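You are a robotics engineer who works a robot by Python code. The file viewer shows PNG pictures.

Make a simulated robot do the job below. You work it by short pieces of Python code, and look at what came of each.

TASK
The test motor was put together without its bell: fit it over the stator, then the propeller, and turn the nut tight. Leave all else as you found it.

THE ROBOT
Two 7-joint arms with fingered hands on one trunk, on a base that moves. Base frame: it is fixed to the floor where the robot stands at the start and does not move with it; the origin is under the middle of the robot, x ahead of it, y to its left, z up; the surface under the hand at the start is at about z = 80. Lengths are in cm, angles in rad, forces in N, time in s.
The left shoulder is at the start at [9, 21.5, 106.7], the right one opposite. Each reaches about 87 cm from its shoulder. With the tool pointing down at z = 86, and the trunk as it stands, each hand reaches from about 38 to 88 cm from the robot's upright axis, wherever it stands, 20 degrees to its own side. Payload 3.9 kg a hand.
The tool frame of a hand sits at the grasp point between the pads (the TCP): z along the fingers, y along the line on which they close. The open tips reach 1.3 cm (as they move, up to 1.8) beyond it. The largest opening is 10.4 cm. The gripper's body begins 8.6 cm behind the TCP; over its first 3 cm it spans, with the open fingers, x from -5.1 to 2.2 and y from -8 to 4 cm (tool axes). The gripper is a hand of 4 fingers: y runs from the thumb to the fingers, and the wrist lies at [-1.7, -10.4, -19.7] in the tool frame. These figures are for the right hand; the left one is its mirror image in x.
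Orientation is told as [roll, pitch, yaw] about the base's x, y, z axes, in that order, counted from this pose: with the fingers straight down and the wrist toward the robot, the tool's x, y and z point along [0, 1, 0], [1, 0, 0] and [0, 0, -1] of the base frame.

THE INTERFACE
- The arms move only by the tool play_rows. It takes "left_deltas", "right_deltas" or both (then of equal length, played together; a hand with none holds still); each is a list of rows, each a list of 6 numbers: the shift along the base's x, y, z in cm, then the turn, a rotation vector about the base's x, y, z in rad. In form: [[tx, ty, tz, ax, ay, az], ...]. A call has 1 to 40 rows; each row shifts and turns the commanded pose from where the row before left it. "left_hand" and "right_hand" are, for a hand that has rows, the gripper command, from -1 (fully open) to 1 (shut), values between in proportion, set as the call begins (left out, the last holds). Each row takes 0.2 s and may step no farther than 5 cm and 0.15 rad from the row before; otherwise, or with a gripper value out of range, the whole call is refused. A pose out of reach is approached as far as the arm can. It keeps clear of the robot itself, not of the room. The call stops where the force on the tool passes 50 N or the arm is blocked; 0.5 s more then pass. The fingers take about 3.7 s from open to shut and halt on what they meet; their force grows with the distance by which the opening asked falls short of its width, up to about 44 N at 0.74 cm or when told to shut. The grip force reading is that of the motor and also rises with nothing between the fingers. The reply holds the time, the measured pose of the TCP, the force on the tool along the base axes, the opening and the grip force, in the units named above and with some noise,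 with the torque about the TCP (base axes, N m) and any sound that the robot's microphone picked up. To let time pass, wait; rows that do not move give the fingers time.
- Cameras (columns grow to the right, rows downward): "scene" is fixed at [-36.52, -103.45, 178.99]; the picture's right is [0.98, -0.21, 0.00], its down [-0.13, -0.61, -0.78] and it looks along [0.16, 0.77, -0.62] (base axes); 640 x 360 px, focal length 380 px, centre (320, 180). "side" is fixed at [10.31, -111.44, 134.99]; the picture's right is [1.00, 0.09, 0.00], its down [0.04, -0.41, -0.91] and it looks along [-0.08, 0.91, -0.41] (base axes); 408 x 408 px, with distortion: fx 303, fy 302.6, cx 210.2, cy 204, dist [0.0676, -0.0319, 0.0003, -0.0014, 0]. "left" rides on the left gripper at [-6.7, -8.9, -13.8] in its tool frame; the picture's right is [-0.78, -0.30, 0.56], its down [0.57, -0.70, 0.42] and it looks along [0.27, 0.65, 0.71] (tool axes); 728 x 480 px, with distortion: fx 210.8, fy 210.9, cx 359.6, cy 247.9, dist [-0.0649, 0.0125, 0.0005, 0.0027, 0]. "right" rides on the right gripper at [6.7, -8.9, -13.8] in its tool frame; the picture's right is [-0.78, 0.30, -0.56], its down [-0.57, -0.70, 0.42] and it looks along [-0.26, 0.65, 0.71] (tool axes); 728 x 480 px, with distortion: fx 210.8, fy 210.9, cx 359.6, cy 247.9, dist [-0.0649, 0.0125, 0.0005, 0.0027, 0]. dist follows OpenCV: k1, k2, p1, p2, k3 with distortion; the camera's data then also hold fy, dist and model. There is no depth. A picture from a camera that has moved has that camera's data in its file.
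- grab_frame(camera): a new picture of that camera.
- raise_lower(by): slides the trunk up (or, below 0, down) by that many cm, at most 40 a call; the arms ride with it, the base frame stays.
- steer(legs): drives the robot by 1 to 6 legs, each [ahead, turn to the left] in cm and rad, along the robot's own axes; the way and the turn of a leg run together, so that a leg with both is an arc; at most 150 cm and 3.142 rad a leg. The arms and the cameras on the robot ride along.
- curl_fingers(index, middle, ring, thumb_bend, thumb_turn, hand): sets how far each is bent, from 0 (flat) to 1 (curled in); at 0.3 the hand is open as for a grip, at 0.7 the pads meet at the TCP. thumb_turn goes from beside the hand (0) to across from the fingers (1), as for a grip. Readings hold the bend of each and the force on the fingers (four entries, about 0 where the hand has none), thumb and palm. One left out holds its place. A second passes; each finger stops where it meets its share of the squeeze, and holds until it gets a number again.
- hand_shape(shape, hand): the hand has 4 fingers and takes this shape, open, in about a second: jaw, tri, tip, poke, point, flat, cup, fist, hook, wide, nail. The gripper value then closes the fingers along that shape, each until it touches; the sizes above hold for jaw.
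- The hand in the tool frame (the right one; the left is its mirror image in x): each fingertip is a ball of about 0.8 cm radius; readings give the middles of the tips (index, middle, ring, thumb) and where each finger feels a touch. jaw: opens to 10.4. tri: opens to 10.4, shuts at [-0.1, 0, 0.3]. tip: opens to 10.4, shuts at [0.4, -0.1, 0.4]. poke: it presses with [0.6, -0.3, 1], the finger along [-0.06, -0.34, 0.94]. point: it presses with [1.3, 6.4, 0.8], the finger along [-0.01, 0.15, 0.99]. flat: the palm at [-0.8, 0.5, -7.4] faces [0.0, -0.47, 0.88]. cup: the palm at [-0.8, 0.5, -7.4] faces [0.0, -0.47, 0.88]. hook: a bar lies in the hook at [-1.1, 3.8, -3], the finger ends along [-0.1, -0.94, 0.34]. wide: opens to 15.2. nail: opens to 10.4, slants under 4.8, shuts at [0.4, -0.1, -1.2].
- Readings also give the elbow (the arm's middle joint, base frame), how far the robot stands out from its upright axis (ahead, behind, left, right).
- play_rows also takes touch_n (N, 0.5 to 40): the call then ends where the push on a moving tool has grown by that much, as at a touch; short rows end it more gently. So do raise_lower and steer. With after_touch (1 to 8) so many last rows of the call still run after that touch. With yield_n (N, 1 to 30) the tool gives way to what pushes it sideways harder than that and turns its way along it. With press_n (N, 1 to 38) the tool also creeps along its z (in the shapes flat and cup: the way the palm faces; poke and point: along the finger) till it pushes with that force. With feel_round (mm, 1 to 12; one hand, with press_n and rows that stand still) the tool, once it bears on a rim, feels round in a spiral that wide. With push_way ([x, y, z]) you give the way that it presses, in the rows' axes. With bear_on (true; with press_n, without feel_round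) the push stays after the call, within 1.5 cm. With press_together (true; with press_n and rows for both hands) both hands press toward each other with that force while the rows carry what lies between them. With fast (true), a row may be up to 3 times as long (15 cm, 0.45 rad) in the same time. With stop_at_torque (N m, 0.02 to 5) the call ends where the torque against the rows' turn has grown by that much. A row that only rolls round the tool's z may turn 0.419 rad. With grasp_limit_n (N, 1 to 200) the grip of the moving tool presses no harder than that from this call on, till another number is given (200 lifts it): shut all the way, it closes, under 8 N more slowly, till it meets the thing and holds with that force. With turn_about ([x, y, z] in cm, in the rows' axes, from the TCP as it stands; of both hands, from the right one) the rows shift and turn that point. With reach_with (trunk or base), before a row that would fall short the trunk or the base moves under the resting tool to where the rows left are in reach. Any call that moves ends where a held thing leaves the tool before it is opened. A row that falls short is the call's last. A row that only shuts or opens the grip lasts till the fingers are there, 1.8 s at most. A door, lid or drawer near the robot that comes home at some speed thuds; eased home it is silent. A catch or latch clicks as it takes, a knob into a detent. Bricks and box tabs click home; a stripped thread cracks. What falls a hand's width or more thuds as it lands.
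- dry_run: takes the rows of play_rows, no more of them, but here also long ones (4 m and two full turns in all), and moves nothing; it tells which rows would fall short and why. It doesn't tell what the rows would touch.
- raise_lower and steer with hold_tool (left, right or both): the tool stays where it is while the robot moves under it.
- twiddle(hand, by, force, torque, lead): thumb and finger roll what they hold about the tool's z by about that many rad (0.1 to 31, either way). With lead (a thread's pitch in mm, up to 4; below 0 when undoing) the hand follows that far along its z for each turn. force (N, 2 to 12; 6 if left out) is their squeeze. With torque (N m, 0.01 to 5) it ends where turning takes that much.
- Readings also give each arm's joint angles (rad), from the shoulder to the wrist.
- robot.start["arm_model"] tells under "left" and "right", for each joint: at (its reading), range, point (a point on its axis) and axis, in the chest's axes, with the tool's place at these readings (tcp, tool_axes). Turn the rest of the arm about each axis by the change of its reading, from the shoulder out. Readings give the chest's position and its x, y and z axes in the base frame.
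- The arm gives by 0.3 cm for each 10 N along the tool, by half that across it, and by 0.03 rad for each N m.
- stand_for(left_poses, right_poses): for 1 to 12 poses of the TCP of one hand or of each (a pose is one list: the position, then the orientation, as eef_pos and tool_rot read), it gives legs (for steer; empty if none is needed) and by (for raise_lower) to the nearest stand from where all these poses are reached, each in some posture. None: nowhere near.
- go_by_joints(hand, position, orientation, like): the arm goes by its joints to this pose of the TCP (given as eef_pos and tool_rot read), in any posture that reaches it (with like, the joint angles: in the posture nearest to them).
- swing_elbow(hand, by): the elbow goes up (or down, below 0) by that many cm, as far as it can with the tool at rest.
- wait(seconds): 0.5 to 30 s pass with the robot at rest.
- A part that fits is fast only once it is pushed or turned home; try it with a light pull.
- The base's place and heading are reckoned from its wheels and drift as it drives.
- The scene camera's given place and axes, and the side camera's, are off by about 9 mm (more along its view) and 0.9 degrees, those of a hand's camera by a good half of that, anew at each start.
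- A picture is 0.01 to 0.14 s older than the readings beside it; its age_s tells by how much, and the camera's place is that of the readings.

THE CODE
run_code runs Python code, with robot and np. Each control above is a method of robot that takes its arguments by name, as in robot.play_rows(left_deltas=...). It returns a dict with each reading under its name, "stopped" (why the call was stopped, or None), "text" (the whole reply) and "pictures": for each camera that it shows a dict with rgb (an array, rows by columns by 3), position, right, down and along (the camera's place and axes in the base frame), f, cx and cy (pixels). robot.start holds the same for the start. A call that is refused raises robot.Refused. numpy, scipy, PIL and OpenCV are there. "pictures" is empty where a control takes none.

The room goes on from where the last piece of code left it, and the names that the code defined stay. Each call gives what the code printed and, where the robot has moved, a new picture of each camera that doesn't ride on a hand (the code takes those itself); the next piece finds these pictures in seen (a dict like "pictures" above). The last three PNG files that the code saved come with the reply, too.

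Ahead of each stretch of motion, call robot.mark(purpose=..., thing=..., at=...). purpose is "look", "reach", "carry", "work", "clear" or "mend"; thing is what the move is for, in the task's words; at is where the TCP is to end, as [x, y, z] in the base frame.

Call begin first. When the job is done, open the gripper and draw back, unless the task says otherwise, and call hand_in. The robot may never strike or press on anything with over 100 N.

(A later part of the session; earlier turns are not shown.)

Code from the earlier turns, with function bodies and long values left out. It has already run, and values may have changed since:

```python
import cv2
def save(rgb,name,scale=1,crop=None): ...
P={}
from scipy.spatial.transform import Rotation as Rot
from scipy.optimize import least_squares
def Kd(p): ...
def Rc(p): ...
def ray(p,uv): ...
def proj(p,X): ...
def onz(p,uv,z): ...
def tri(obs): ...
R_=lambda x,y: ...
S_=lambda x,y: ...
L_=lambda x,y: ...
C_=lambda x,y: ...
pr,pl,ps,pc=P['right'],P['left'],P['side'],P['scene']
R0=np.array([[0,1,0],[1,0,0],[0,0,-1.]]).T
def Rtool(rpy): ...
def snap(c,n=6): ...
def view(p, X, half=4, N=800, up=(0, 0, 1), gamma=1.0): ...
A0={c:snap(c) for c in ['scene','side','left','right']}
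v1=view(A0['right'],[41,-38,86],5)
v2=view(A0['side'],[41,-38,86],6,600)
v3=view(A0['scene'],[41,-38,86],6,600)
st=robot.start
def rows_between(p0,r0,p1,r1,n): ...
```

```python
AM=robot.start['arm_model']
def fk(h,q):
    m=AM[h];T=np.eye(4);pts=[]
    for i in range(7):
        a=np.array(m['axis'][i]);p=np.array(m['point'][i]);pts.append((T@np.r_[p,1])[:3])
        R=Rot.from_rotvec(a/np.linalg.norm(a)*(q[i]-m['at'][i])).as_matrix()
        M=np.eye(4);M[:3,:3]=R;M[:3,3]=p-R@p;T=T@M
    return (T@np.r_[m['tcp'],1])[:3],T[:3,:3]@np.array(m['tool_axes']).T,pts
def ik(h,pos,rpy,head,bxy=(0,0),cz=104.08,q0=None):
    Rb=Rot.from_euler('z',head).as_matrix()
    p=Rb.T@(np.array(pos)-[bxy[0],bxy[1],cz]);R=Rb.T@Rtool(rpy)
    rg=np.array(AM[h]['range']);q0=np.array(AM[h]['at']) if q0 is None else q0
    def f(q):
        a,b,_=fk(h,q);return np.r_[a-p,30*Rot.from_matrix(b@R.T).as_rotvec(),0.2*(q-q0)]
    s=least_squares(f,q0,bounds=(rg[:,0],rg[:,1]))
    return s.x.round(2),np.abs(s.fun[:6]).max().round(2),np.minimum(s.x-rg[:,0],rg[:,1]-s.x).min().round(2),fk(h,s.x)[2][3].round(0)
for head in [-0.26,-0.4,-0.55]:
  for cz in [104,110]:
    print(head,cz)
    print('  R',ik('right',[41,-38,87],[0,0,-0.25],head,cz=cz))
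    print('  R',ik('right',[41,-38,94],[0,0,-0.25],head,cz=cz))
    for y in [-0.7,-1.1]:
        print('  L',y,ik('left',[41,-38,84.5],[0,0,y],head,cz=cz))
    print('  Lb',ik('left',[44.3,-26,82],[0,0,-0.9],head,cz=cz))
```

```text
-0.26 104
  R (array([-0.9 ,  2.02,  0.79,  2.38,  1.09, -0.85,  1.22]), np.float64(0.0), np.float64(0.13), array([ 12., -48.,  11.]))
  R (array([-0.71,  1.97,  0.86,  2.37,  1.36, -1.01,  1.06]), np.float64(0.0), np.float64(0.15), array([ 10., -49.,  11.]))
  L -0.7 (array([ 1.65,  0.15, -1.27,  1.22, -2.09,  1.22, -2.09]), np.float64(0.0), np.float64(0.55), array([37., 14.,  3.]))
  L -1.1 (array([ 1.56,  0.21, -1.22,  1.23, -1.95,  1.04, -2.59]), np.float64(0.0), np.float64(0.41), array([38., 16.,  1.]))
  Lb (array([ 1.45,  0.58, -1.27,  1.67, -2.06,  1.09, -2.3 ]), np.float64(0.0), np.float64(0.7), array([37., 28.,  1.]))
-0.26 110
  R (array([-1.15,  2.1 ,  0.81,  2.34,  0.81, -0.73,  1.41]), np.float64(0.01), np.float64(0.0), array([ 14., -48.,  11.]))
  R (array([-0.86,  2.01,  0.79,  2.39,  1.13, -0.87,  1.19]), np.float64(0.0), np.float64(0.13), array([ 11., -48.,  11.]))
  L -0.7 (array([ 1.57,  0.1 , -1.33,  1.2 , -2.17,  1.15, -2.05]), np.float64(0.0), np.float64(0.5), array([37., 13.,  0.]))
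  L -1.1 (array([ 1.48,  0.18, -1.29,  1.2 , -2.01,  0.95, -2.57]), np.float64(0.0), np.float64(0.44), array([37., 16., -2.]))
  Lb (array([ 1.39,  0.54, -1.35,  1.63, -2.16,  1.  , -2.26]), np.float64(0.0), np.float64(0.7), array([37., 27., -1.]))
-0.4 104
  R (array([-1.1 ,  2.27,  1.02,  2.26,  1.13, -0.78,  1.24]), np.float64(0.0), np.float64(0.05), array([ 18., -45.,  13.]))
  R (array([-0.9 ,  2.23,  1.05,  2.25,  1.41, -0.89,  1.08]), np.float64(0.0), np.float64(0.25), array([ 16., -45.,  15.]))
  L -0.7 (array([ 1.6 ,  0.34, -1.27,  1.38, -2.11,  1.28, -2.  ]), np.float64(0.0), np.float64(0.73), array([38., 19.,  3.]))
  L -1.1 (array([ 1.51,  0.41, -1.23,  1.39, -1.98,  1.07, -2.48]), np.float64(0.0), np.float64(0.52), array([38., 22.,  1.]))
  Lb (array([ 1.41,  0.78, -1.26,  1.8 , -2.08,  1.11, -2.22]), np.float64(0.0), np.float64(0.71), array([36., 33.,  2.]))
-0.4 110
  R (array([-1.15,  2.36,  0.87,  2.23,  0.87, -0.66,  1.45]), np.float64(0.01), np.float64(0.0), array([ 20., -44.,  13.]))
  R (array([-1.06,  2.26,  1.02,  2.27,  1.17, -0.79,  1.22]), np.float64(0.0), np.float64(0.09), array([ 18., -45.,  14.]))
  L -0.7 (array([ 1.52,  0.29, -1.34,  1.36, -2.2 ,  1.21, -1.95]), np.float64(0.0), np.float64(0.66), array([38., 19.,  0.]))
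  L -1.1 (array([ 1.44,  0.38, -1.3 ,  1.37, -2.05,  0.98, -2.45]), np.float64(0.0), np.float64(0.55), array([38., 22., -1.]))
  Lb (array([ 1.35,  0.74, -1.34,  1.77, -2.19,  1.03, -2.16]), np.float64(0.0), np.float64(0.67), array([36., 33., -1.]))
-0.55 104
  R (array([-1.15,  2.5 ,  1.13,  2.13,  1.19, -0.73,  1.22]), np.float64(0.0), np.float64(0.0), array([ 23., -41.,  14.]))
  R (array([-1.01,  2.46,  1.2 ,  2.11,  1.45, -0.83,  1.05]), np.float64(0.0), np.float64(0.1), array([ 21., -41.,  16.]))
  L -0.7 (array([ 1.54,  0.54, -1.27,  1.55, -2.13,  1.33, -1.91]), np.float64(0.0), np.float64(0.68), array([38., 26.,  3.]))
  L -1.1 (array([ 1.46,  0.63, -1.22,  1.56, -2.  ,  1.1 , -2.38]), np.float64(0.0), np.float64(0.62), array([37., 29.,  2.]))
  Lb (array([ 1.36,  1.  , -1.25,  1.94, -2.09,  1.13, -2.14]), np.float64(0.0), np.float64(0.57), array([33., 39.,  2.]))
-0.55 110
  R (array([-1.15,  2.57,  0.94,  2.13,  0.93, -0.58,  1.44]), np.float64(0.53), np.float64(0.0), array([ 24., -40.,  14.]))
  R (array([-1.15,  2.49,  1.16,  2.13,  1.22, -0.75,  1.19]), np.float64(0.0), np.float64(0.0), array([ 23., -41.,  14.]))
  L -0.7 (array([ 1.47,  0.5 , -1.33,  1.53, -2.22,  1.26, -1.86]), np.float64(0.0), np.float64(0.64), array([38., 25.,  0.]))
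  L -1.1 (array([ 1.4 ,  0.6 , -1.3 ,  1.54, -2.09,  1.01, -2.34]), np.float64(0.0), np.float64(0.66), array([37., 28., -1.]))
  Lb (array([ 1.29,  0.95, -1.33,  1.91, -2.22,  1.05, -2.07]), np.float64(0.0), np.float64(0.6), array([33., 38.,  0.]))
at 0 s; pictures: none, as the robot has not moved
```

```python
for head,back,cz in [(-0.2,0,104),(-0.2,5,104),(-0.27,4,104),(-0.27,4,99),(-0.3,7,104),(-0.3,7,99),(-0.35,6,97)]:
    b=(-back*np.cos(head/2),-back*np.sin(head/2))
    print(head,back,cz)
    print('  R',ik('right',[41,-38,86],[0,0,-0.25],head,b,cz=cz)[:3])
    print('  R',ik('right',[41,-38,88],[0,0,-0.7],head,b,cz=cz)[:3])
    print('  Rn',ik('right',[50,-42,81.5],[0,0,-0.25],head,b,cz=cz)[:3])
    print('  L',ik('left',[41,-38,84.5],[0,0,-0.8],head,b,cz=cz)[:3])
```

```text
-0.2 0 104
  R (array([-0.76,  1.89,  0.61,  2.43,  1.03, -0.9 ,  1.2 ]), np.float64(0.0), np.float64(0.08))
  R (array([-0.87,  2.03,  0.81,  2.44,  1.07, -1.2 ,  1.7 ]), np.float64(0.0), np.float64(0.08))
  Rn (array([-1.15,  2.26,  0.82,  2.02,  1.04, -0.6 ,  1.28]), np.float64(0.01), np.float64(0.0))
  L (array([ 1.65,  0.09, -1.25,  1.17, -2.05,  1.15, -2.24]), np.float64(0.0), np.float64(0.49))
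-0.2 5 104
  R (array([-1.01,  2.1 ,  0.85,  2.25,  1.09, -0.8 ,  1.24]), np.float64(0.0), np.float64(0.14))
  R (array([-1.01,  2.2 ,  0.94,  2.25,  1.12, -1.13,  1.7 ]), np.float64(0.0), np.float64(0.14))
  Rn (array([-1.15,  2.45,  0.79,  1.82,  1.2 , -0.51,  1.23]), np.float64(0.01), np.float64(0.0))
  L (array([ 1.63,  0.06, -1.23,  0.99, -2.02,  1.09, -2.4 ]), np.float64(0.0), np.float64(0.47))
-0.27 4 104
  R (array([-1.08,  2.18,  0.94,  2.22,  1.1 , -0.77,  1.25]), np.float64(0.0), np.float64(0.07))
  R (array([-1.06,  2.29,  1.  ,  2.23,  1.13, -1.11,  1.7 ]), np.float64(0.0), np.float64(0.1))
  Rn (array([-1.15,  2.55,  0.81,  1.8 ,  1.23, -0.49,  1.23]), np.float64(0.01), np.float64(0.0))
  L (array([ 1.61,  0.17, -1.24,  1.12, -2.04,  1.12, -2.31]), np.float64(0.0), np.float64(0.57))
-0.27 4 99
  R (array([-0.93,  2.15,  0.95,  2.22,  1.29, -0.86,  1.12]), np.float64(0.0), np.float64(0.22))
  R (array([-0.92,  2.26,  1.02,  2.21,  1.29, -1.18,  1.6 ]), np.float64(0.0), np.float64(0.23))
  Rn (array([-1.15,  2.46,  0.98,  1.81,  1.36, -0.64,  1.05]), np.float64(0.0), np.float64(0.0))
  L (array([ 1.68,  0.19, -1.19,  1.11, -1.98,  1.19, -2.35]), np.float64(0.0), np.float64(0.59))
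-0.3 7 104
  R (array([-1.15,  2.33,  1.01,  2.08,  1.16, -0.73,  1.22]), np.float64(0.0), np.float64(0.0))
  R (array([-1.13,  2.42,  1.08,  2.08,  1.17, -1.07,  1.67]), np.float64(0.0), np.float64(0.02))
  Rn (array([-1.15,  2.57,  0.83,  1.77,  1.24, -0.46,  1.2 ]), np.float64(2.38), np.float64(0.0))
  L (array([ 1.59,  0.19, -1.23,  1.04, -2.02,  1.1 , -2.39]), np.float64(0.0), np.float64(0.59))
-0.3 7 99
  R (array([-1.04,  2.29,  1.05,  2.08,  1.34, -0.82,  1.1 ]), np.float64(0.0), np.float64(0.11))
  R (array([-1.  ,  2.39,  1.09,  2.07,  1.31, -1.13,  1.57]), np.float64(0.0), np.float64(0.15))
  Rn (array([-1.15,  2.57,  0.97,  1.71,  1.44, -0.59,  1.  ]), np.float64(1.04), np.float64(0.0))
  L (array([ 1.66,  0.21, -1.18,  1.04, -1.97,  1.16, -2.43]), np.float64(0.0), np.float64(0.57))
-0.35 6 97
  R (array([-1.01,  2.34,  1.09,  2.06,  1.41, -0.84,  1.05]), np.float64(0.0), np.float64(0.14))
  R (array([-0.97,  2.44,  1.13,  2.05,  1.37, -1.14,  1.53]), np.float64(0.0), np.float64(0.13))
  Rn (array([-1.15,  2.57,  1.05,  1.72,  1.46, -0.64,  0.96]), np.float64(1.45), np.float64(0.0))
  L (array([ 1.67,  0.3 , -1.17,  1.13, -1.96,  1.22, -2.38]), np.float64(0.0), np.float64(0.63))
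at 0 s; pictures: none, as the robot has not moved
```

```python
def sweep(h,pos,rpy,head,bxy=(0,0),cz=104.08):
    Rb=Rot.from_euler('z',head).as_matrix()
    p=Rb.T@(np.array(pos)-[bxy[0],bxy[1],cz]);R=Rb.T@Rtool(rpy)
    rg=np.array(AM[h]['range']);q=np.array(AM[h]['at'])
    for q3 in [1.4,1.1,0.8,0.5,0.2,-0.1,-0.4,-0.7,-1.0]:
        def f(q):
            a,b,_=fk(h,q);return np.r_[a-p,30*Rot.from_matrix(b@R.T).as_rotvec(),10*(q[2]-q3)]
        s=least_squares(f,q,bounds=(rg[:,0],rg[:,1]));q=np.clip(s.x,rg[:,0]+1e-3,rg[:,1]-1e-3)
        print('   ',q.round(2),np.abs(s.fun[:6]).max().round(2),fk(h,q)[2][3].round(0))
for head,back,cz in [(-0.3,0,104),(-0.45,0,104),(-0.4,4,104)]:
    b=(-back*np.cos(head/2),-back*np.sin(head/2))
    print(head,back,cz);sweep('right',[41,-38,86],[0,0,-0.25],head,b,cz=cz)
    print(' start');sweep('right',st['right_eef_pos'],[0,0,0],head,b,cz=cz)
```

```text
-0.3 0 104
    [-1.15  2.1   1.07  2.33  1.13 -0.87  1.2 ] 1.17 [ 14. -48.  12.]
    [-1.15  2.09  1.03  2.34  1.06 -0.84  1.23] 0.27 [ 14. -48.  11.]
    [-0.94  2.11  0.8   2.35  1.06 -0.79  1.27] 0.0 [ 14. -47.  12.]
    [-0.65  2.18  0.5   2.37  1.08 -0.71  1.32] 0.0 [ 14. -46.  15.]
    [-0.38  2.36  0.2   2.38  1.08 -0.54  1.45] 0.0 [ 14. -43.  19.]
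    [-0.26  2.56 -0.02  2.4   0.91 -0.32  1.7 ] 0.41 [ 14. -38.  23.]
    [-0.18  2.56 -0.15  2.42  0.7  -0.25  1.85] 1.28 [ 13. -39.  23.]
    [-0.1   2.56 -0.28  2.43  0.47 -0.19  2.02] 2.22 [ 11. -39.  23.]
    [-0.01  2.56 -0.4   2.45  0.29 -0.14  2.15] 3.31 [ 10. -39.  24.]
 start
    [-1.1   1.79  1.4   2.1   1.81 -1.07  0.26] 0.0 [  6. -50.  10.]
    [-0.77  1.78  1.1   2.11  1.79 -1.11  0.27] 0.0 [  6. -50.   8.]
    [-0.43  1.72  0.8   2.13  1.75 -1.18  0.28] 0.0 [  7. -51.   6.]
    [-0.03  1.56  0.5   2.15  1.64 -1.34  0.31] 0.0 [  9. -51.   1.]
    [ 0.34  1.17  0.33  2.16  1.36 -1.73  0.29] 0.52 [ 16. -49.  -8.]
    [ 0.23  2.56 -0.2   2.06  2.64 -0.66 -0.19] 0.47 [  6. -38.  24.]
    [ 0.58  2.29 -0.4   2.16  2.2  -0.8   0.09] 0.0 [  5. -45.  18.]
    [ 0.94  2.15 -0.7   2.2   2.02 -0.91  0.19] 0.0 [  5. -47.  14.]
    [ 1.26  2.11 -1.    2.22  1.93 -0.97  0.22] 0.0 [  5. -48.  13.]
-0.45 0 104
    [-1.15  2.36  1.11  2.21  1.17 -0.79  1.22] 0.96 [ 20. -44.  13.]
    [-1.15  2.36  1.07  2.22  1.11 -0.75  1.26] 0.11 [ 20. -44.  13.]
    [-0.9   2.42  0.8   2.23  1.13 -0.64  1.33] 0.0 [ 20. -42.  16.]
    [-0.64  2.56  0.51  2.25  1.13 -0.46  1.47] 0.07 [ 20. -38.  20.]
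    [-0.55  2.56  0.38  2.29  1.   -0.38  1.58] 0.94 [ 18. -38.  21.]
    [-0.46  2.56  0.24  2.32  0.83 -0.3   1.72] 1.78 [ 17. -38.  22.]
    [-0.38  2.56  0.11  2.34  0.61 -0.23  1.9 ] 2.63 [ 16. -38.  22.]
    [-0.3   2.56 -0.01  2.35  0.38 -0.16  2.09] 3.47 [ 15. -39.  23.]
    [-0.22  2.56 -0.11  2.36  0.22 -0.11  2.23] 4.23 [ 13. -39.  23.]
 start
    [-1.11  2.05  1.4   1.99  1.86 -0.98  0.24] 0.0 [ 13. -48.  12.]
    [-0.82  2.07  1.1   1.99  1.92 -0.95  0.23] 0.0 [ 12. -47.  13.]
    [-0.53  2.1   0.8   2.    1.99 -0.91  0.21] 0.0 [ 12. -47.  15.]
    [-0.26  2.19  0.5   2.01  2.1  -0.83  0.16] 0.0 [ 12. -45.  17.]
    [-0.08  2.51  0.2   1.97  2.55 -0.65 -0.12] 0.0 [ 11. -39.  23.]
    [-0.    2.56  0.1   2.    2.67 -0.6  -0.21] 0.88 [ 10. -38.  24.]
    [ 0.08  2.56  0.02  2.05  2.69 -0.57 -0.24] 1.86 [  9. -38.  24.]
    [ 1.05  1.77 -0.7   2.13  1.78 -1.08  0.3 ] 0.0 [ 14. -49.   9.]
    [ 1.33  1.81 -1.    2.14  1.81 -1.04  0.29] 0.0 [ 14. -49.  10.]
-0.4 4 104
    [-1.15  2.4   1.09  2.1   1.22 -0.76  1.19] 0.98 [ 21. -43.  14.]
    [-1.15  2.4   1.05  2.11  1.17 -0.73  1.23] 0.16 [ 21. -43.  13.]
    [-0.93  2.47  0.8   2.12  1.19 -0.61  1.3 ] 0.0 [ 21. -41.  16.]
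    [-0.72  2.56  0.55  2.15  1.19 -0.46  1.41] 0.28 [ 20. -39.  19.]
    [-0.62  2.56  0.42  2.2   1.07 -0.38  1.52] 1.12 [ 19. -38.  20.]
    [-0.54  2.56  0.28  2.23  0.89 -0.3   1.67] 1.95 [ 18. -39.  21.]
    [-0.46  2.56  0.16  2.25  0.67 -0.23  1.86] 2.78 [ 17. -39.  22.]
    [-0.39  2.56  0.04  2.25  0.42 -0.15  2.07] 3.61 [ 16. -39.  22.]
    [-0.31  2.56 -0.05  2.26  0.24 -0.09  2.24] 4.5 [ 15. -39.  23.]
 start
    [-1.15  2.11  1.4   1.88  1.86 -0.97  0.23] 0.0 [ 14. -47.  13.]
    [-0.86  2.13  1.1   1.89  1.93 -0.93  0.21] 0.0 [ 14. -47.  14.]
    [-0.59  2.17  0.8   1.89  2.02 -0.87  0.18] 0.0 [ 13. -46.  16.]
    [-0.34  2.29  0.5   1.89  2.19 -0.78  0.1 ] 0.0 [ 13. -44.  19.]
    [-0.19  2.56  0.22  1.85  2.63 -0.64 -0.17] 0.12 [ 13. -38.  24.]
    [-0.11  2.56  0.14  1.91  2.65 -0.6  -0.2 ] 1.11 [ 12. -38.  24.]
    [-0.03  2.56  0.06  1.96  2.67 -0.57 -0.22] 2.1 [ 10. -38.  24.]
    [ 0.06  2.56 -0.01  2.01  2.69 -0.54 -0.24] 3.11 [  9. -38.  24.]
    [ 1.31  1.75 -1.    2.04  1.76 -1.06  0.29] 0.0 [ 15. -49.  10.]
at 0 s; pictures: none, as the robot has not moved
```

```python
qn=np.array([1.0,1.25,-1.1,2.25,0.8,-1.0,1.3])
for head,back,cz in [(-0.3,0,104),(-0.4,0,104),(-0.5,0,104),(-0.35,5,104)]:
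    b=(-back*np.cos(head/2),-back*np.sin(head/2))
    print(head,back,cz)
    print('  R',ik('right',[41,-38,97],[0,0,-0.25],head,b,cz,qn))
    print('  R',ik('right',[41,-38,86],[0,0,-0.25],head,b,cz,qn))
    print('  R',ik('right',[41,-38,88],[0,0,-0.8],head,b,cz,qn))
    print('  Rn',ik('right',[50,-42,81.5],[0,0,-0.25],head,b,cz,qn))
    print('  L',ik('left',[41,-38,84.5],[0,0,-0.8],head,b,cz=cz))
```

```text
-0.3 0 104
  R (array([ 1.18,  1.81, -0.9 ,  2.42,  1.41, -1.15,  1.02]), np.float64(0.0), np.float64(0.09), array([ 13., -49.,  10.]))
  R (array([ 0.97,  1.75, -1.08,  2.47,  0.99, -0.97,  1.19]), np.float64(0.0), np.float64(0.05), array([ 14., -50.,   7.]))
  R (array([ 1.04,  1.56, -1.04,  2.46,  0.96, -1.51,  1.72]), np.float64(0.0), np.float64(0.05), array([ 19., -49.,   5.]))
  Rn (array([ 0.97,  1.43, -1.13,  2.07,  0.93, -0.96,  1.05]), np.float64(0.0), np.float64(0.44), array([ 22., -48.,   1.]))
  L (array([ 1.62,  0.22, -1.26,  1.28, -2.07,  1.18, -2.17]), np.float64(0.0), np.float64(0.62), array([38., 16.,  3.]))
-0.4 0 104
  R (array([ 1.18,  1.58, -0.87,  2.35,  1.33, -1.24,  1.01]), np.float64(0.0), np.float64(0.17), array([ 19., -48.,   7.]))
  R (array([ 1.01,  1.54, -1.07,  2.39,  0.98, -1.07,  1.14]), np.float64(0.0), np.float64(0.13), array([ 20., -49.,   4.]))
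  R (array([ 1.1 ,  1.36, -1.07,  2.37,  0.92, -1.57,  1.68]), np.float64(0.0), np.float64(0.14), array([ 24., -47.,   2.]))
  Rn (array([ 1.05,  1.25, -1.16,  1.99,  0.93, -1.01,  1.  ]), np.float64(0.0), np.float64(0.53), array([ 26., -45.,  -1.]))
  L (array([ 1.58,  0.36, -1.26,  1.4 , -2.09,  1.22, -2.1 ]), np.float64(0.0), np.float64(0.76), array([38., 20.,  3.]))
-0.5 0 104
  R (array([ 1.25,  1.37, -0.91,  2.27,  1.28, -1.3 ,  0.99]), np.float64(0.0), np.float64(0.25), array([ 25., -46.,   5.]))
  R (array([ 1.08,  1.35, -1.1 ,  2.3 ,  0.96, -1.13,  1.1 ]), np.float64(0.0), np.float64(0.21), array([ 24., -47.,   2.]))
  R (array([ 1.17,  1.19, -1.12,  2.29,  0.9 , -1.59,  1.64]), np.float64(0.0), np.float64(0.23), array([ 28., -44.,   1.]))
  Rn (array([ 1.13,  1.08, -1.19,  1.89,  0.93, -1.03,  0.95]), np.float64(0.0), np.float64(0.62), array([ 30., -42.,  -2.]))
  L (array([ 1.54,  0.5 , -1.26,  1.51, -2.1 ,  1.25, -2.05]), np.float64(0.0), np.float64(0.75), array([38., 25.,  3.]))
-0.35 5 104
  R (array([ 1.19,  1.5 , -0.9 ,  2.21,  1.29, -1.26,  0.97]), np.float64(0.0), np.float64(0.31), array([ 21., -48.,   6.]))
  R (array([ 1.03,  1.47, -1.07,  2.25,  1.  , -1.08,  1.1 ]), np.float64(0.0), np.float64(0.27), array([ 21., -48.,   3.]))
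  R (array([ 1.12,  1.31, -1.08,  2.23,  0.92, -1.55,  1.63]), np.float64(0.0), np.float64(0.29), array([ 25., -46.,   2.]))
  Rn (array([ 1.08,  1.19, -1.16,  1.82,  0.97, -1.  ,  0.94]), np.float64(0.0), np.float64(0.69), array([ 27., -44.,  -1.]))
  L (array([ 1.58,  0.28, -1.25,  1.18, -2.05,  1.14, -2.29]), np.float64(0.0), np.float64(0.68), array([38., 18.,  2.]))
at 0 s; pictures: none, as the robot has not moved
```

```python
def show(r,h=('right',)):
    global last
    last=r
    print('t',r.get('t'),'stopped',r.get('stopped'))
    for k,v in r.items():
        if any(k.startswith(x+'_') for x in h) or not (k.startswith('left_') or k.startswith('right_') or k in('pictures','text','t','stopped','chest axes','stands out','trunk travel left (down, up)')):
            print(' ',k,v)
robot.mark(purpose='reach',thing='nut',at=[41,-38.4,87.6])
r=robot.steer(legs=[[-4,-0.4]]);print(r['text'])
r=robot.hand_shape(shape='tip',hand='right');show(r)
A1={c:snap(c) for c in ['left','right']}
for c in A1:A1[c]['rd']=last
save(A1['left']['rgb'],'l.png',2);save(A1['right']['rgb'],'r.png',2)
```

```text
t: 2.2
left_eef_pos: [41.44, -22.83, 109.81]
left_tool_rot: [0.0, -0.001, -0.409]
left_wrist_force: [-0.1, -0.5, -0.9]
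left_moment: [-0.01, -0.03, 0.0]
left_gripper_width: 10.35
left_gripper_force: 0.1
left_shape: jaw
left_bend: [0.3, 0.3, 0.3, 0.3, 0.98]
left_finger forces: [0.0, 0.1, 0.1, 0.0, 0.0, 0.0]
left_fingertips: [[-1.22, 5.81, 0.26], [1.06, 6.01, 0.45], [3.45, 6.01, 0.0], [-0.01, -5.97, 0.16]]
left_joint angles: [1.852, 0.792, -1.002, 1.559, -1.789, 1.733, -2.018]
left_elbow: [39.17, 14.65, 118.39]
right_eef_pos: [10.06, -58.28, 100.13]
right_tool_rot: [-0.001, 0.0, -0.41]
right_wrist_force: [-0.2, -0.3, 0.3]
right_moment: [-0.01, 0.04, 0.0]
right_gripper_width: 10.35
right_gripper_force: 0.0
right_shape: jaw
right_bend: [0.3, 0.3, 0.3, 0.3, 0.98]
right_finger forces: [0.1, 0.0, 0.1, 0.0, 0.0, 0.2]
right_fingertips: [[1.2, 5.91, 0.32], [-1.12, 6.01, 0.42], [-3.54, 5.97, 0.04], [0.05, -6.0, 0.12]]
right_joint angles: [-0.415, 1.134, 1.11, 2.271, 1.51, -1.703, 0.234]
right_elbow: [-23.55, -44.65, 95.38]
trunk travel left (down, up): [-49.4, 44.6]
robot x, y, heading: [-4.07, 0.84, -0.413]
stands out: [58.8, 23.5, 37.0, 55.4]
chest position: [-3.91, 0.78, 104.22]
chest axes: [[0.9179, -0.3969, -0.0004], [0.3969, 0.9179, -0.0001], [0.0003, -0.0001, 1.0]]
t 3.1 stopped None
  right_eef_pos [9.98, -58.31, 100.18]
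  right_tool_rot [-0.001, 0.0, -0.41]
  right_wrist_force [-0.1, 0.2, 1.2]
  right_moment [-0.01, 0.0, -0.01]
  right_gripper_width 9.82
  right_gripper_force 0.2
  right_shape tip
  right_bend [0.32, 0.9, 0.93, 0.3, 0.98]
  right_finger forces [0.0, 0.0, 0.0, 0.1, 0.0, 0.1]
  right_fingertips [[1.27, 5.85, 0.31], [-1.04, -0.27, -4.07], [-3.01, -0.67, -5.05], [0.05, -6.0, 0.12]]
  right_joint angles [-0.415, 1.134, 1.11, 2.271, 1.51, -1.703, 0.234]
  right_elbow [-23.19, -44.62, 95.45]
  robot x, y, heading [-4.07, 0.84, -0.413]
  chest position [-3.94, 0.77, 104.22]
at 3 s; pictures: scene, side, l.png, r.png
```

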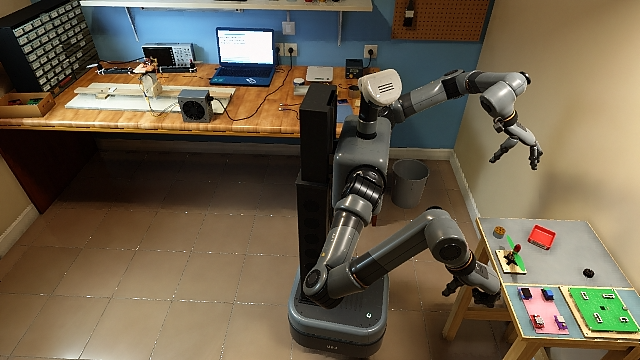

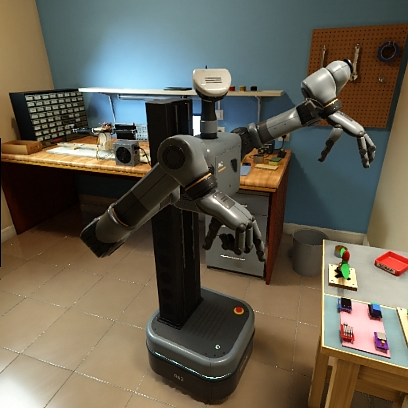

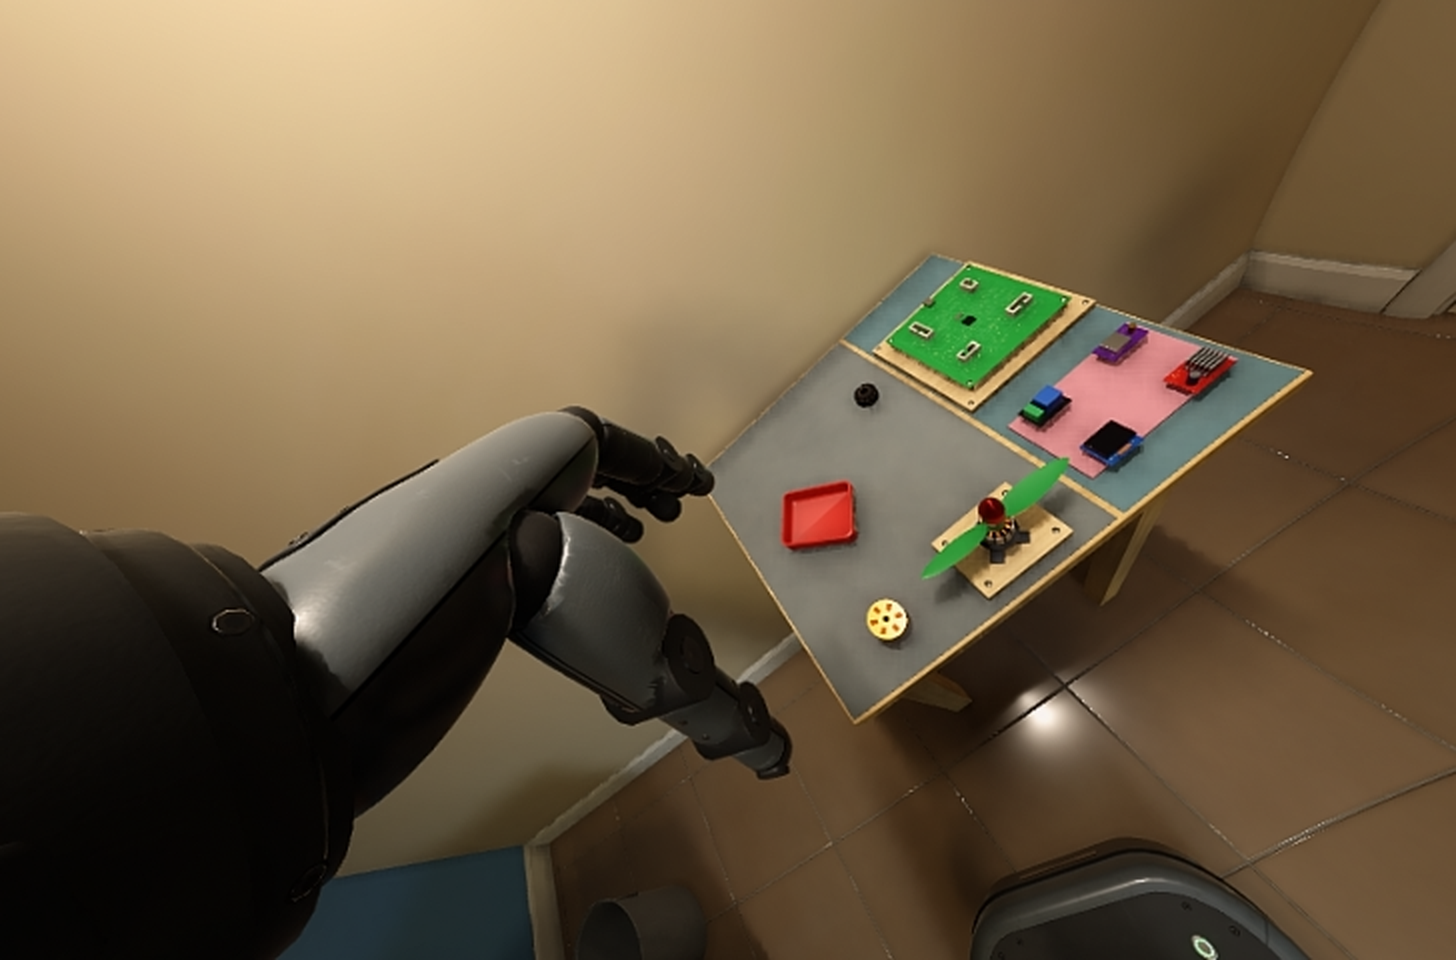

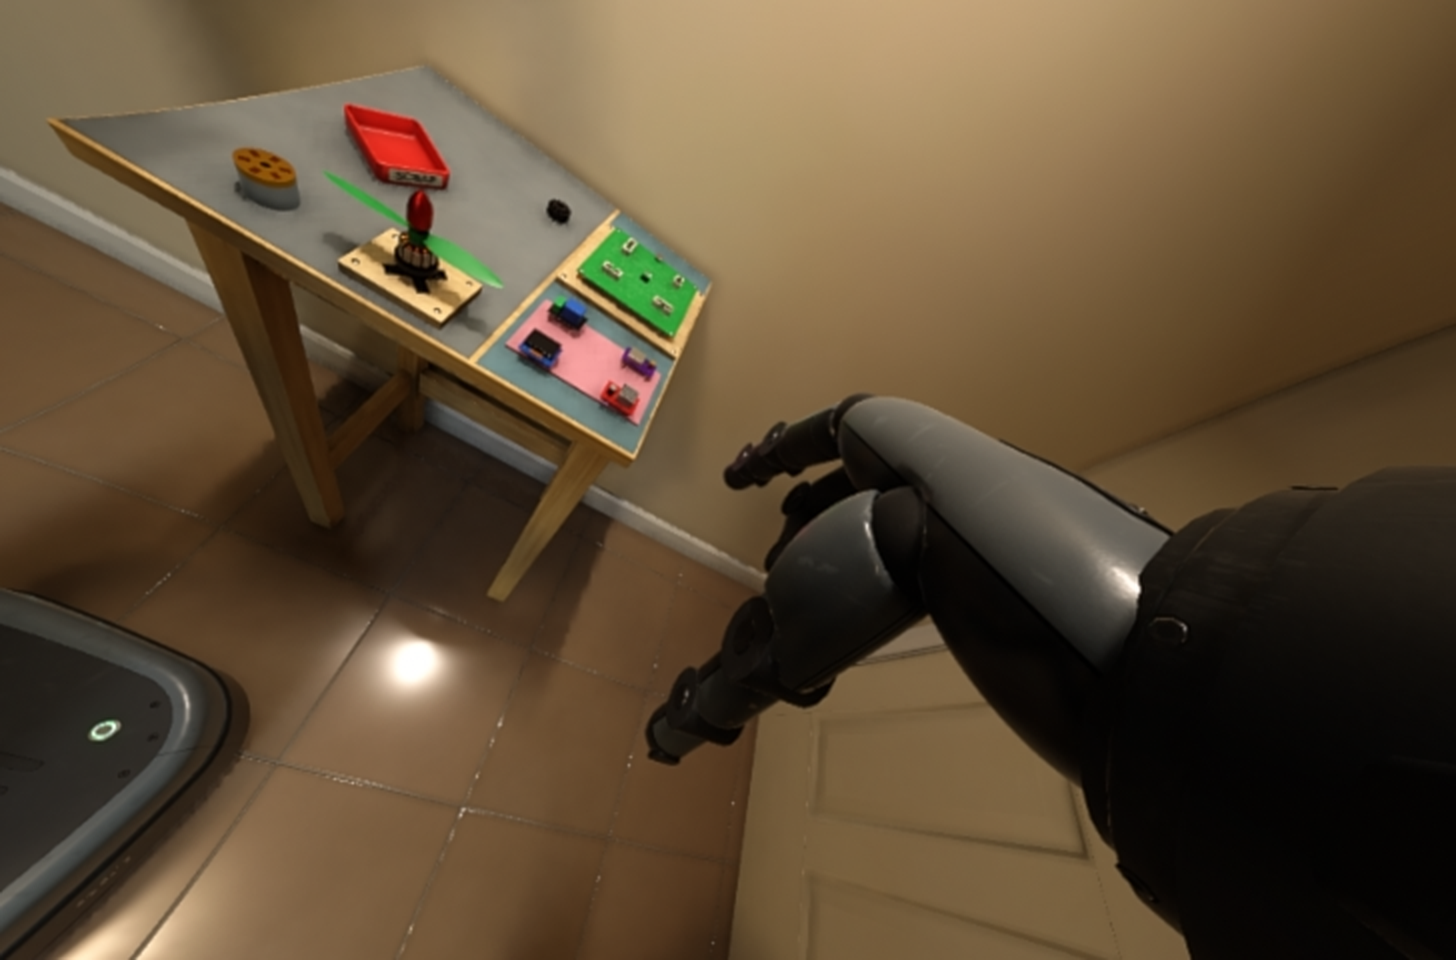

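```python
A1['scene']=snap('scene');A1['side']=snap('side')
print(tri([(A1['right'],(421/2,189/2)),(A1['left'],(989/2,506/2))]))
r=robot.go_by_joints(hand='right',position=[40.9,-38.4,97],orientation=[0,0,-0.25],like=[1.15,1.3,-1.05,2.2,1.2,-1.3,0.97]);show(r)
A2={c:snap(c) for c in ['left','right']}
for c in A2:A2[c]['rd']=last
save(A2['right']['rgb'],'r.png',2)
save(np.hstack([view(A1['right'],[41,-38,86],5,700,gamma=0.7)['rgb'],view(A1['left'],[41,-38,86],5,700,gamma=0.7)['rgb']]),'a.png')
```

```text
(array([ 40.91, -38.31,  89.1 ]), [array([-4.6,  0.8]), array([-0.4, -4.3])])
t 6.7 stopped None
  right_eef_pos [40.9, -38.55, 96.98]
  right_tool_rot [0.003, 0.002, -0.253]
  right_wrist_force [0.4, 0.3, 0.3]
  right_moment [0.0, 0.0, 0.04]
  right_gripper_width 9.8
  right_gripper_force 0.1
  right_shape tip
  right_bend [0.32, 0.93, 0.95, 0.3, 0.98]
  right_finger forces [0.0, 0.0, 0.0, 0.1, 0.0, 0.1]
  right_fingertips [[1.27, 5.85, 0.31], [-1.13, -0.23, -4.53], [-2.97, -0.75, -5.36], [0.05, -6.0, 0.12]]
  right_joint angles [1.257, 1.443, -0.958, 2.196, 1.293, -1.257, 0.969]
  right_elbow [-1.24, -51.34, 110.38]
  robot x, y, heading [-4.07, 0.84, -0.413]
  chest position [-3.83, 0.83, 104.08]
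at 7 s; pictures: scene, side, r.png, a.png
```

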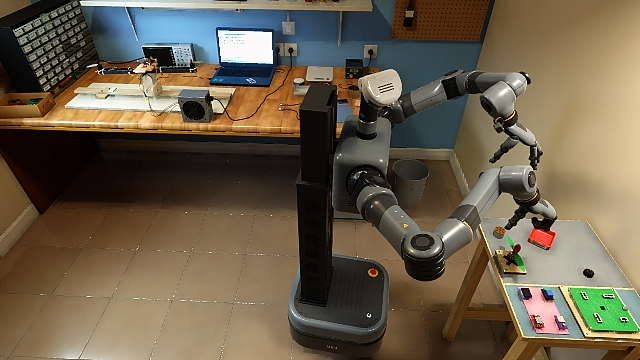

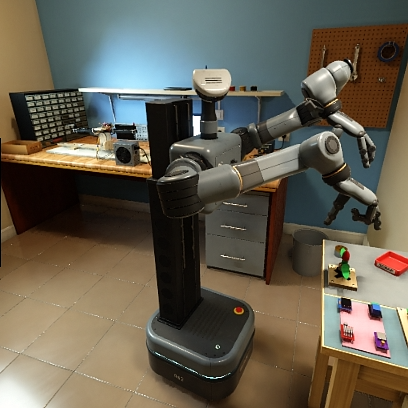

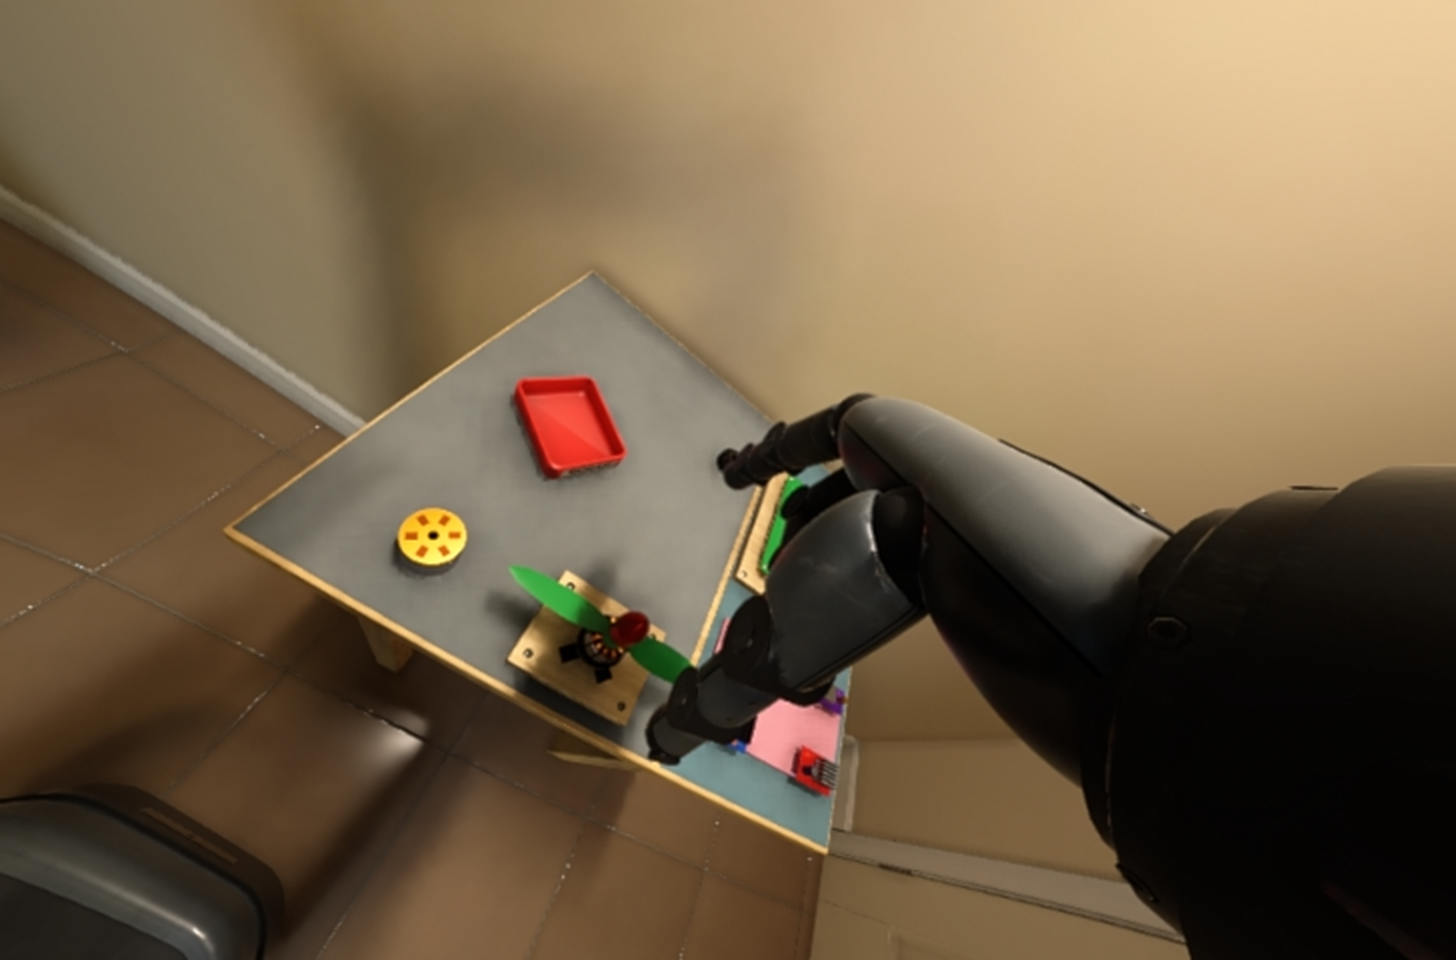

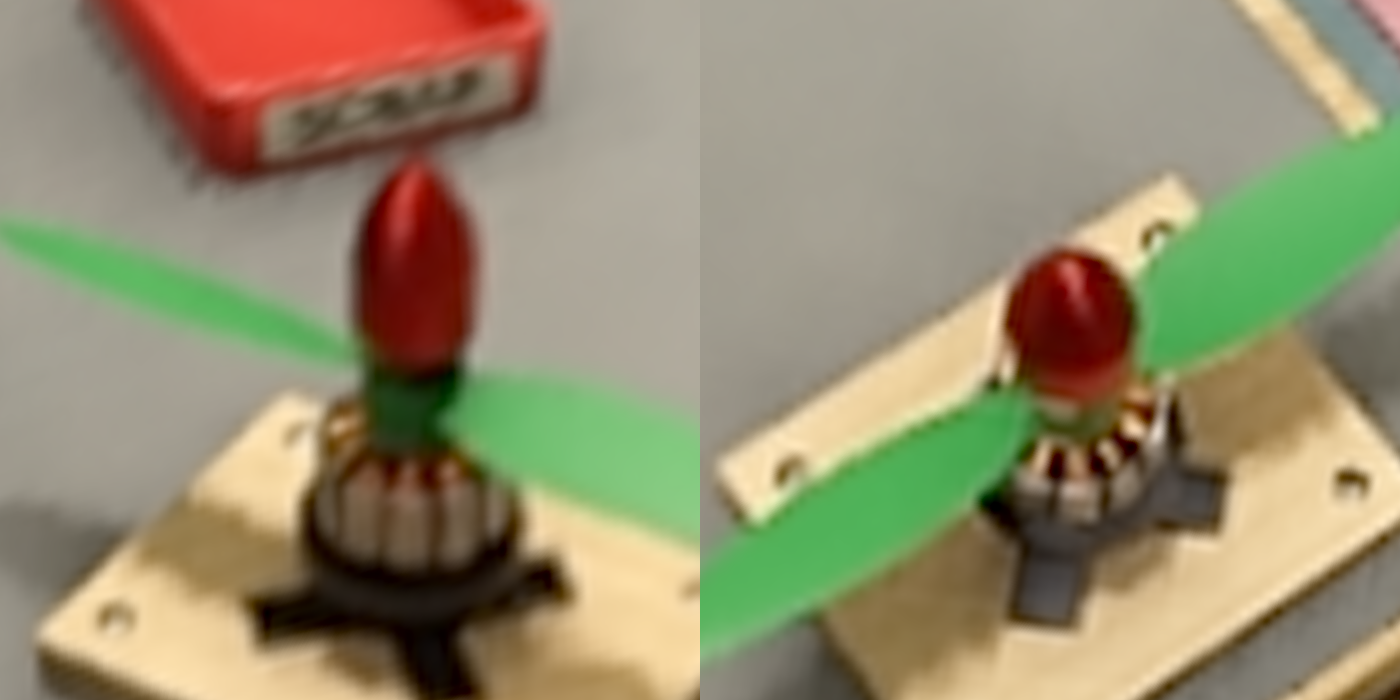

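```python
IM={'r0':A0['right'],'l0':A0['left'],'r1':A1['right'],'l1':A1['left'],'r2':A2['right'],'sc':A1['scene'],'sd':A1['side']}
H=lambda x,y:np.array([x/2,y/2])
OBS={
'T1':{'r0':H(234,347),'l0':H(1112,712),'r1':H(48,118),'l1':H(856,723),'r2':H(224,530),'sd':S_(82,93)},
'T2':{'r0':H(611,260),'l0':H(921,357),'r1':H(424,66),'r2':H(592,270),'sc':C_(700,124)},
'T3':{'r0':H(679,805),'r1':H(634,458),'l1':H(1312,372),'r2':H(828,853),'sc':C_(312,826)},
'bell':{'r0':R_(265,438),'l0':L_(624,1090),'r1':H(265,165),'l1':H(886,619),'r2':H(433,535.5),'sd':S_(258,184)},
's1':{'r0':R_(450,900),'r1':H(355,262),'l1':H(988,583),'r2':H(528,653),'sd':S_(169,355),'sc':C_(174,309)},
's2':{'r0':R_(726,1191),'r1':H(437,310),'l1':H(1056,530),'r2':H(622,706),'sd':S_(172,505)},
's3':{'r1':H(468,284),'l1':H(1004,493),'sd':S_(384,544)},
's4':{'l0':L_(1064,881),'r1':H(396,238),'l1':H(945,544),'r2':H(571,587),'sd':S_(364,393)},
'pt1':{'r0':R_(443,543),'l0':L_(1016,992),'r1':H(324,172),'l1':H(922,576),'r2':H(509,568),'sc':C_(222,210)},
'pt2':{'r0':R_(1048,1192),'r1':H(503,287),'l1':H(1069,459),'sc':C_(324,428),'sd':S_(315,490)},
'f1':{'r0':H(174,462),'r2':H(91,570),'r1':H(180,340)},
'f2':{'r0':H(404,696),'r1':H(275,763)},
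}
CAL={c:np.zeros(6) for c in ['left','right','scene','side']}
def corr(p,cal=None,ex=None):
    cal=CAL[p['cam']] if cal is None else cal
    R=Rc(p);U,_,Vt=np.linalg.svd(R);R=U@Vt
    pos=p['position']+R.T@cal[:3];R=(R.T@Rot.from_rotvec(cal[3:]).as_matrix()).T
    if ex is not None:
        pos=pos+ex[:3];R=(Rot.from_rotvec(ex[3:]).as_matrix()@R.T).T
    q=dict(p);q['position']=pos;q['right'],q['down'],q['along']=R;return q
EXTRA=[]
def BA(verbose=True):
    global PT,CI
    names=list(OBS);ims=list(IM);cams=list(CAL)
    X0=np.array([tri([(corr(IM[i]),uv) for i,uv in OBS[n].items()])[0] for n in names])
    x0=np.r_[np.concatenate([CAL[c] for c in cams]),np.zeros(3),np.zeros(6*len(ims)),X0.ravel()]
    def unpack(x):
        cal={c:x[6*i:6*i+6] for i,c in enumerate(cams)};dr=x[24:27];ex=x[27:27+6*len(ims)].reshape(-1,6);X=dict(zip(names,x[27+6*len(ims):].reshape(-1,3)))
        C={}
        for j,i in enumerate(ims):
            q=corr(IM[i],cal[IM[i]['cam']],ex[j])
            if i in('r0','l0'):
                Rz=Rot.from_euler('z',dr[2]).as_matrix();q['position']=Rz@q['position']+[dr[0],dr[1],0]
                for k in('right','down','along'):q[k]=Rz@q[k]
            C[i]=q
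        return cal,dr,ex,X,C
    def f(x):
        cal,dr,ex,X,C=unpack(x);res=[]
        for i in ims:
            ns=[n for n in names if i in OBS[n]]
            if ns: res.append(((proj(C[i],[X[n] for n in ns])-np.array([OBS[n][i] for n in ns]))/0.35).ravel())
        for c in cams:
            s=1 if c in('scene','side') else 0.6
            res.append(cal[c]/(np.array([.7,.7,.9,.012,.012,.012])*s))
        res.append(dr/[0.3,0.3,0.015]);res.append((ex/[.06,.06,.06,.0012,.0012,.0012]).ravel())
        res.append(np.array([X['T1'][2]-X['T2'][2],X['T1'][2]-X['T3'][2],X['s1'][2]-X['s2'][2],X['s1'][2]-X['s3'][2],X['s1'][2]-X['s4'][2]])/0.03)
        res.append(np.array([X[n][2] for n in names if n[0]=='f'])/0.2)
        for e in EXTRA: res.append(e(cal,X,C))
        return np.concatenate(res)
    s=least_squares(f,x0,loss='soft_l1',f_scale=2,x_scale='jac')
    cal,dr,ex,X,C=unpack(s.x);CAL.update(cal);PT=X;CI=C
    sd=np.sqrt(np.diag(np.linalg.inv(s.jac.T@s.jac)))
    for i,c in enumerate(cams):print(c,cal[c],'+-',sd[6*i:6*i+6])
    print('drift',dr)
    for j,n in enumerate(names):
        print(n,X[n].round(2),sd[27+6*len(ims)+3*j:][:3].round(2),{i:tuple(float(a) for a in (proj(C[i],X[n])[0]-uv).round(1)) for i,uv in OBS[n].items()} if verbose else '')
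    if verbose:
        for j,i in enumerate(ims):print(i,ex[j])
BA()
```

```text
left [ 1.142  0.292  3.028 -0.001 -0.009 -0.004] +- [0.416 0.382 0.768 0.004 0.005 0.004]
right [-2.016  0.281  2.686  0.011  0.009 -0.01 ] +- [0.484 0.333 0.757 0.003 0.004 0.003]
scene [-0.213 -0.05   1.761 -0.024  0.01  -0.   ] +- [0.556 0.602 0.923 0.006 0.005 0.005]
side [-0.502  1.353 -0.137 -0.012  0.013  0.015] +- [0.609 0.8   0.7   0.007 0.005 0.01 ]
drift [-0.107 -0.484 -0.008]
T1 [ 43.07 -16.8   76.71] [0.51 0.4  0.77] {'r0': (-0.5, -0.1), 'l0': (0.5, -1.6), 'r1': (0.3, 0.2), 'l1': (-0.5, 0.1), 'r2': (-0.7, -0.1), 'sd': (0.1, -0.2)}
T2 [ 82.32 -27.01  76.72] [0.68 0.46 0.77] {'r0': (-1.6, 0.7), 'l0': (-0.3, 0.1), 'r1': (1.4, -1.2), 'r2': (-0.3, 0.4), 'sc': (0.4, 0.1)}
T3 [ 31.   -62.    76.71] [0.53 0.45 0.77] {'r0': (0.4, 0.0), 'r1': (0.1, 0.4), 'l1': (0.1, 0.1), 'r2': (-0.6, -0.0), 'sc': (0.4, -0.9)}
bell [ 45.6  -26.49  79.4 ] [0.52 0.4  0.76] {'r0': (-0.2, 0.2), 'l0': (-0.2, -0.0), 'r1': (-0.1, -0.1), 'l1': (0.2, -0.2), 'r2': (0.1, 0.1), 'sd': (0.2, -0.3)}
s1 [ 40.75 -34.32  78.05] [0.51 0.41 0.76] {'r0': (-0.0, -0.2), 'r1': (0.1, -0.4), 'l1': (0.1, 0.3), 'r2': (0.1, 0.2), 'sd': (0.1, 0.3), 'sc': (-0.0, 0.4)}
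s2 [ 38.87 -41.3   78.06] [0.52 0.41 0.76] {'r0': (-0.1, -0.3), 'r1': (0.1, 0.4), 'l1': (-0.1, -0.0), 'r2': (-0.1, 0.2), 'sd': (0.4, 0.1)}
s3 [ 43.98 -42.57  78.05] [0.53 0.42 0.76] {'r1': (0.3, -0.4), 'l1': (0.1, 0.4), 'sd': (-0.0, 0.2)}
s4 [ 45.75 -35.72  78.05] [0.53 0.41 0.76] {'l0': (-0.1, 0.1), 'r1': (-0.1, -0.2), 'l1': (0.1, -0.4), 'r2': (0.0, -0.0), 'sd': (-0.3, 0.1)}
pt1 [ 44.24 -31.11  82.3 ] [0.52 0.4  0.75] {'r0': (0.3, 0.3), 'l0': (0.0, 0.3), 'r1': (-0.2, -0.0), 'l1': (0.0, 0.9), 'r2': (0.7, -0.6), 'sc': (-0.2, -0.3)}
pt2 [ 40.28 -45.82  82.38] [0.52 0.42 0.75] {'r0': (0.1, -0.3), 'r1': (-0.1, 0.2), 'l1': (-0.2, -0.6), 'sc': (-0.7, 0.5), 'sd': (-0.4, -0.2)}
f1 [51.2  23.82  0.15] [0.56 0.74 0.22] {'r0': (0.9, -0.2), 'r2': (0.9, -0.0), 'r1': (-96.9, 44.6)}
f2 [  8.12 -56.82 162.69] [0.5  0.5  1.72] {'r0': (0.1, -100.0), 'r1': (0.2, 0.5)}
r0 [-0.07  -0.006 -0.066 -0.    -0.005  0.   ]
l0 [ 0.064 -0.01  -0.027  0.    -0.001  0.001]
r1 [ 0.069 -0.027  0.134  0.005  0.007  0.001]
l1 [-0.054  0.028  0.007  0.     0.001 -0.   ]
r2 [-0.002  0.013 -0.057 -0.002 -0.001 -0.002]
sc [-0.001  0.005 -0.003 -0.    -0.    -0.   ]
sd [-0.003 -0.004 -0.006 -0.     0.    -0.   ]
at 7 s; pictures: none, as the robot has not moved
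```

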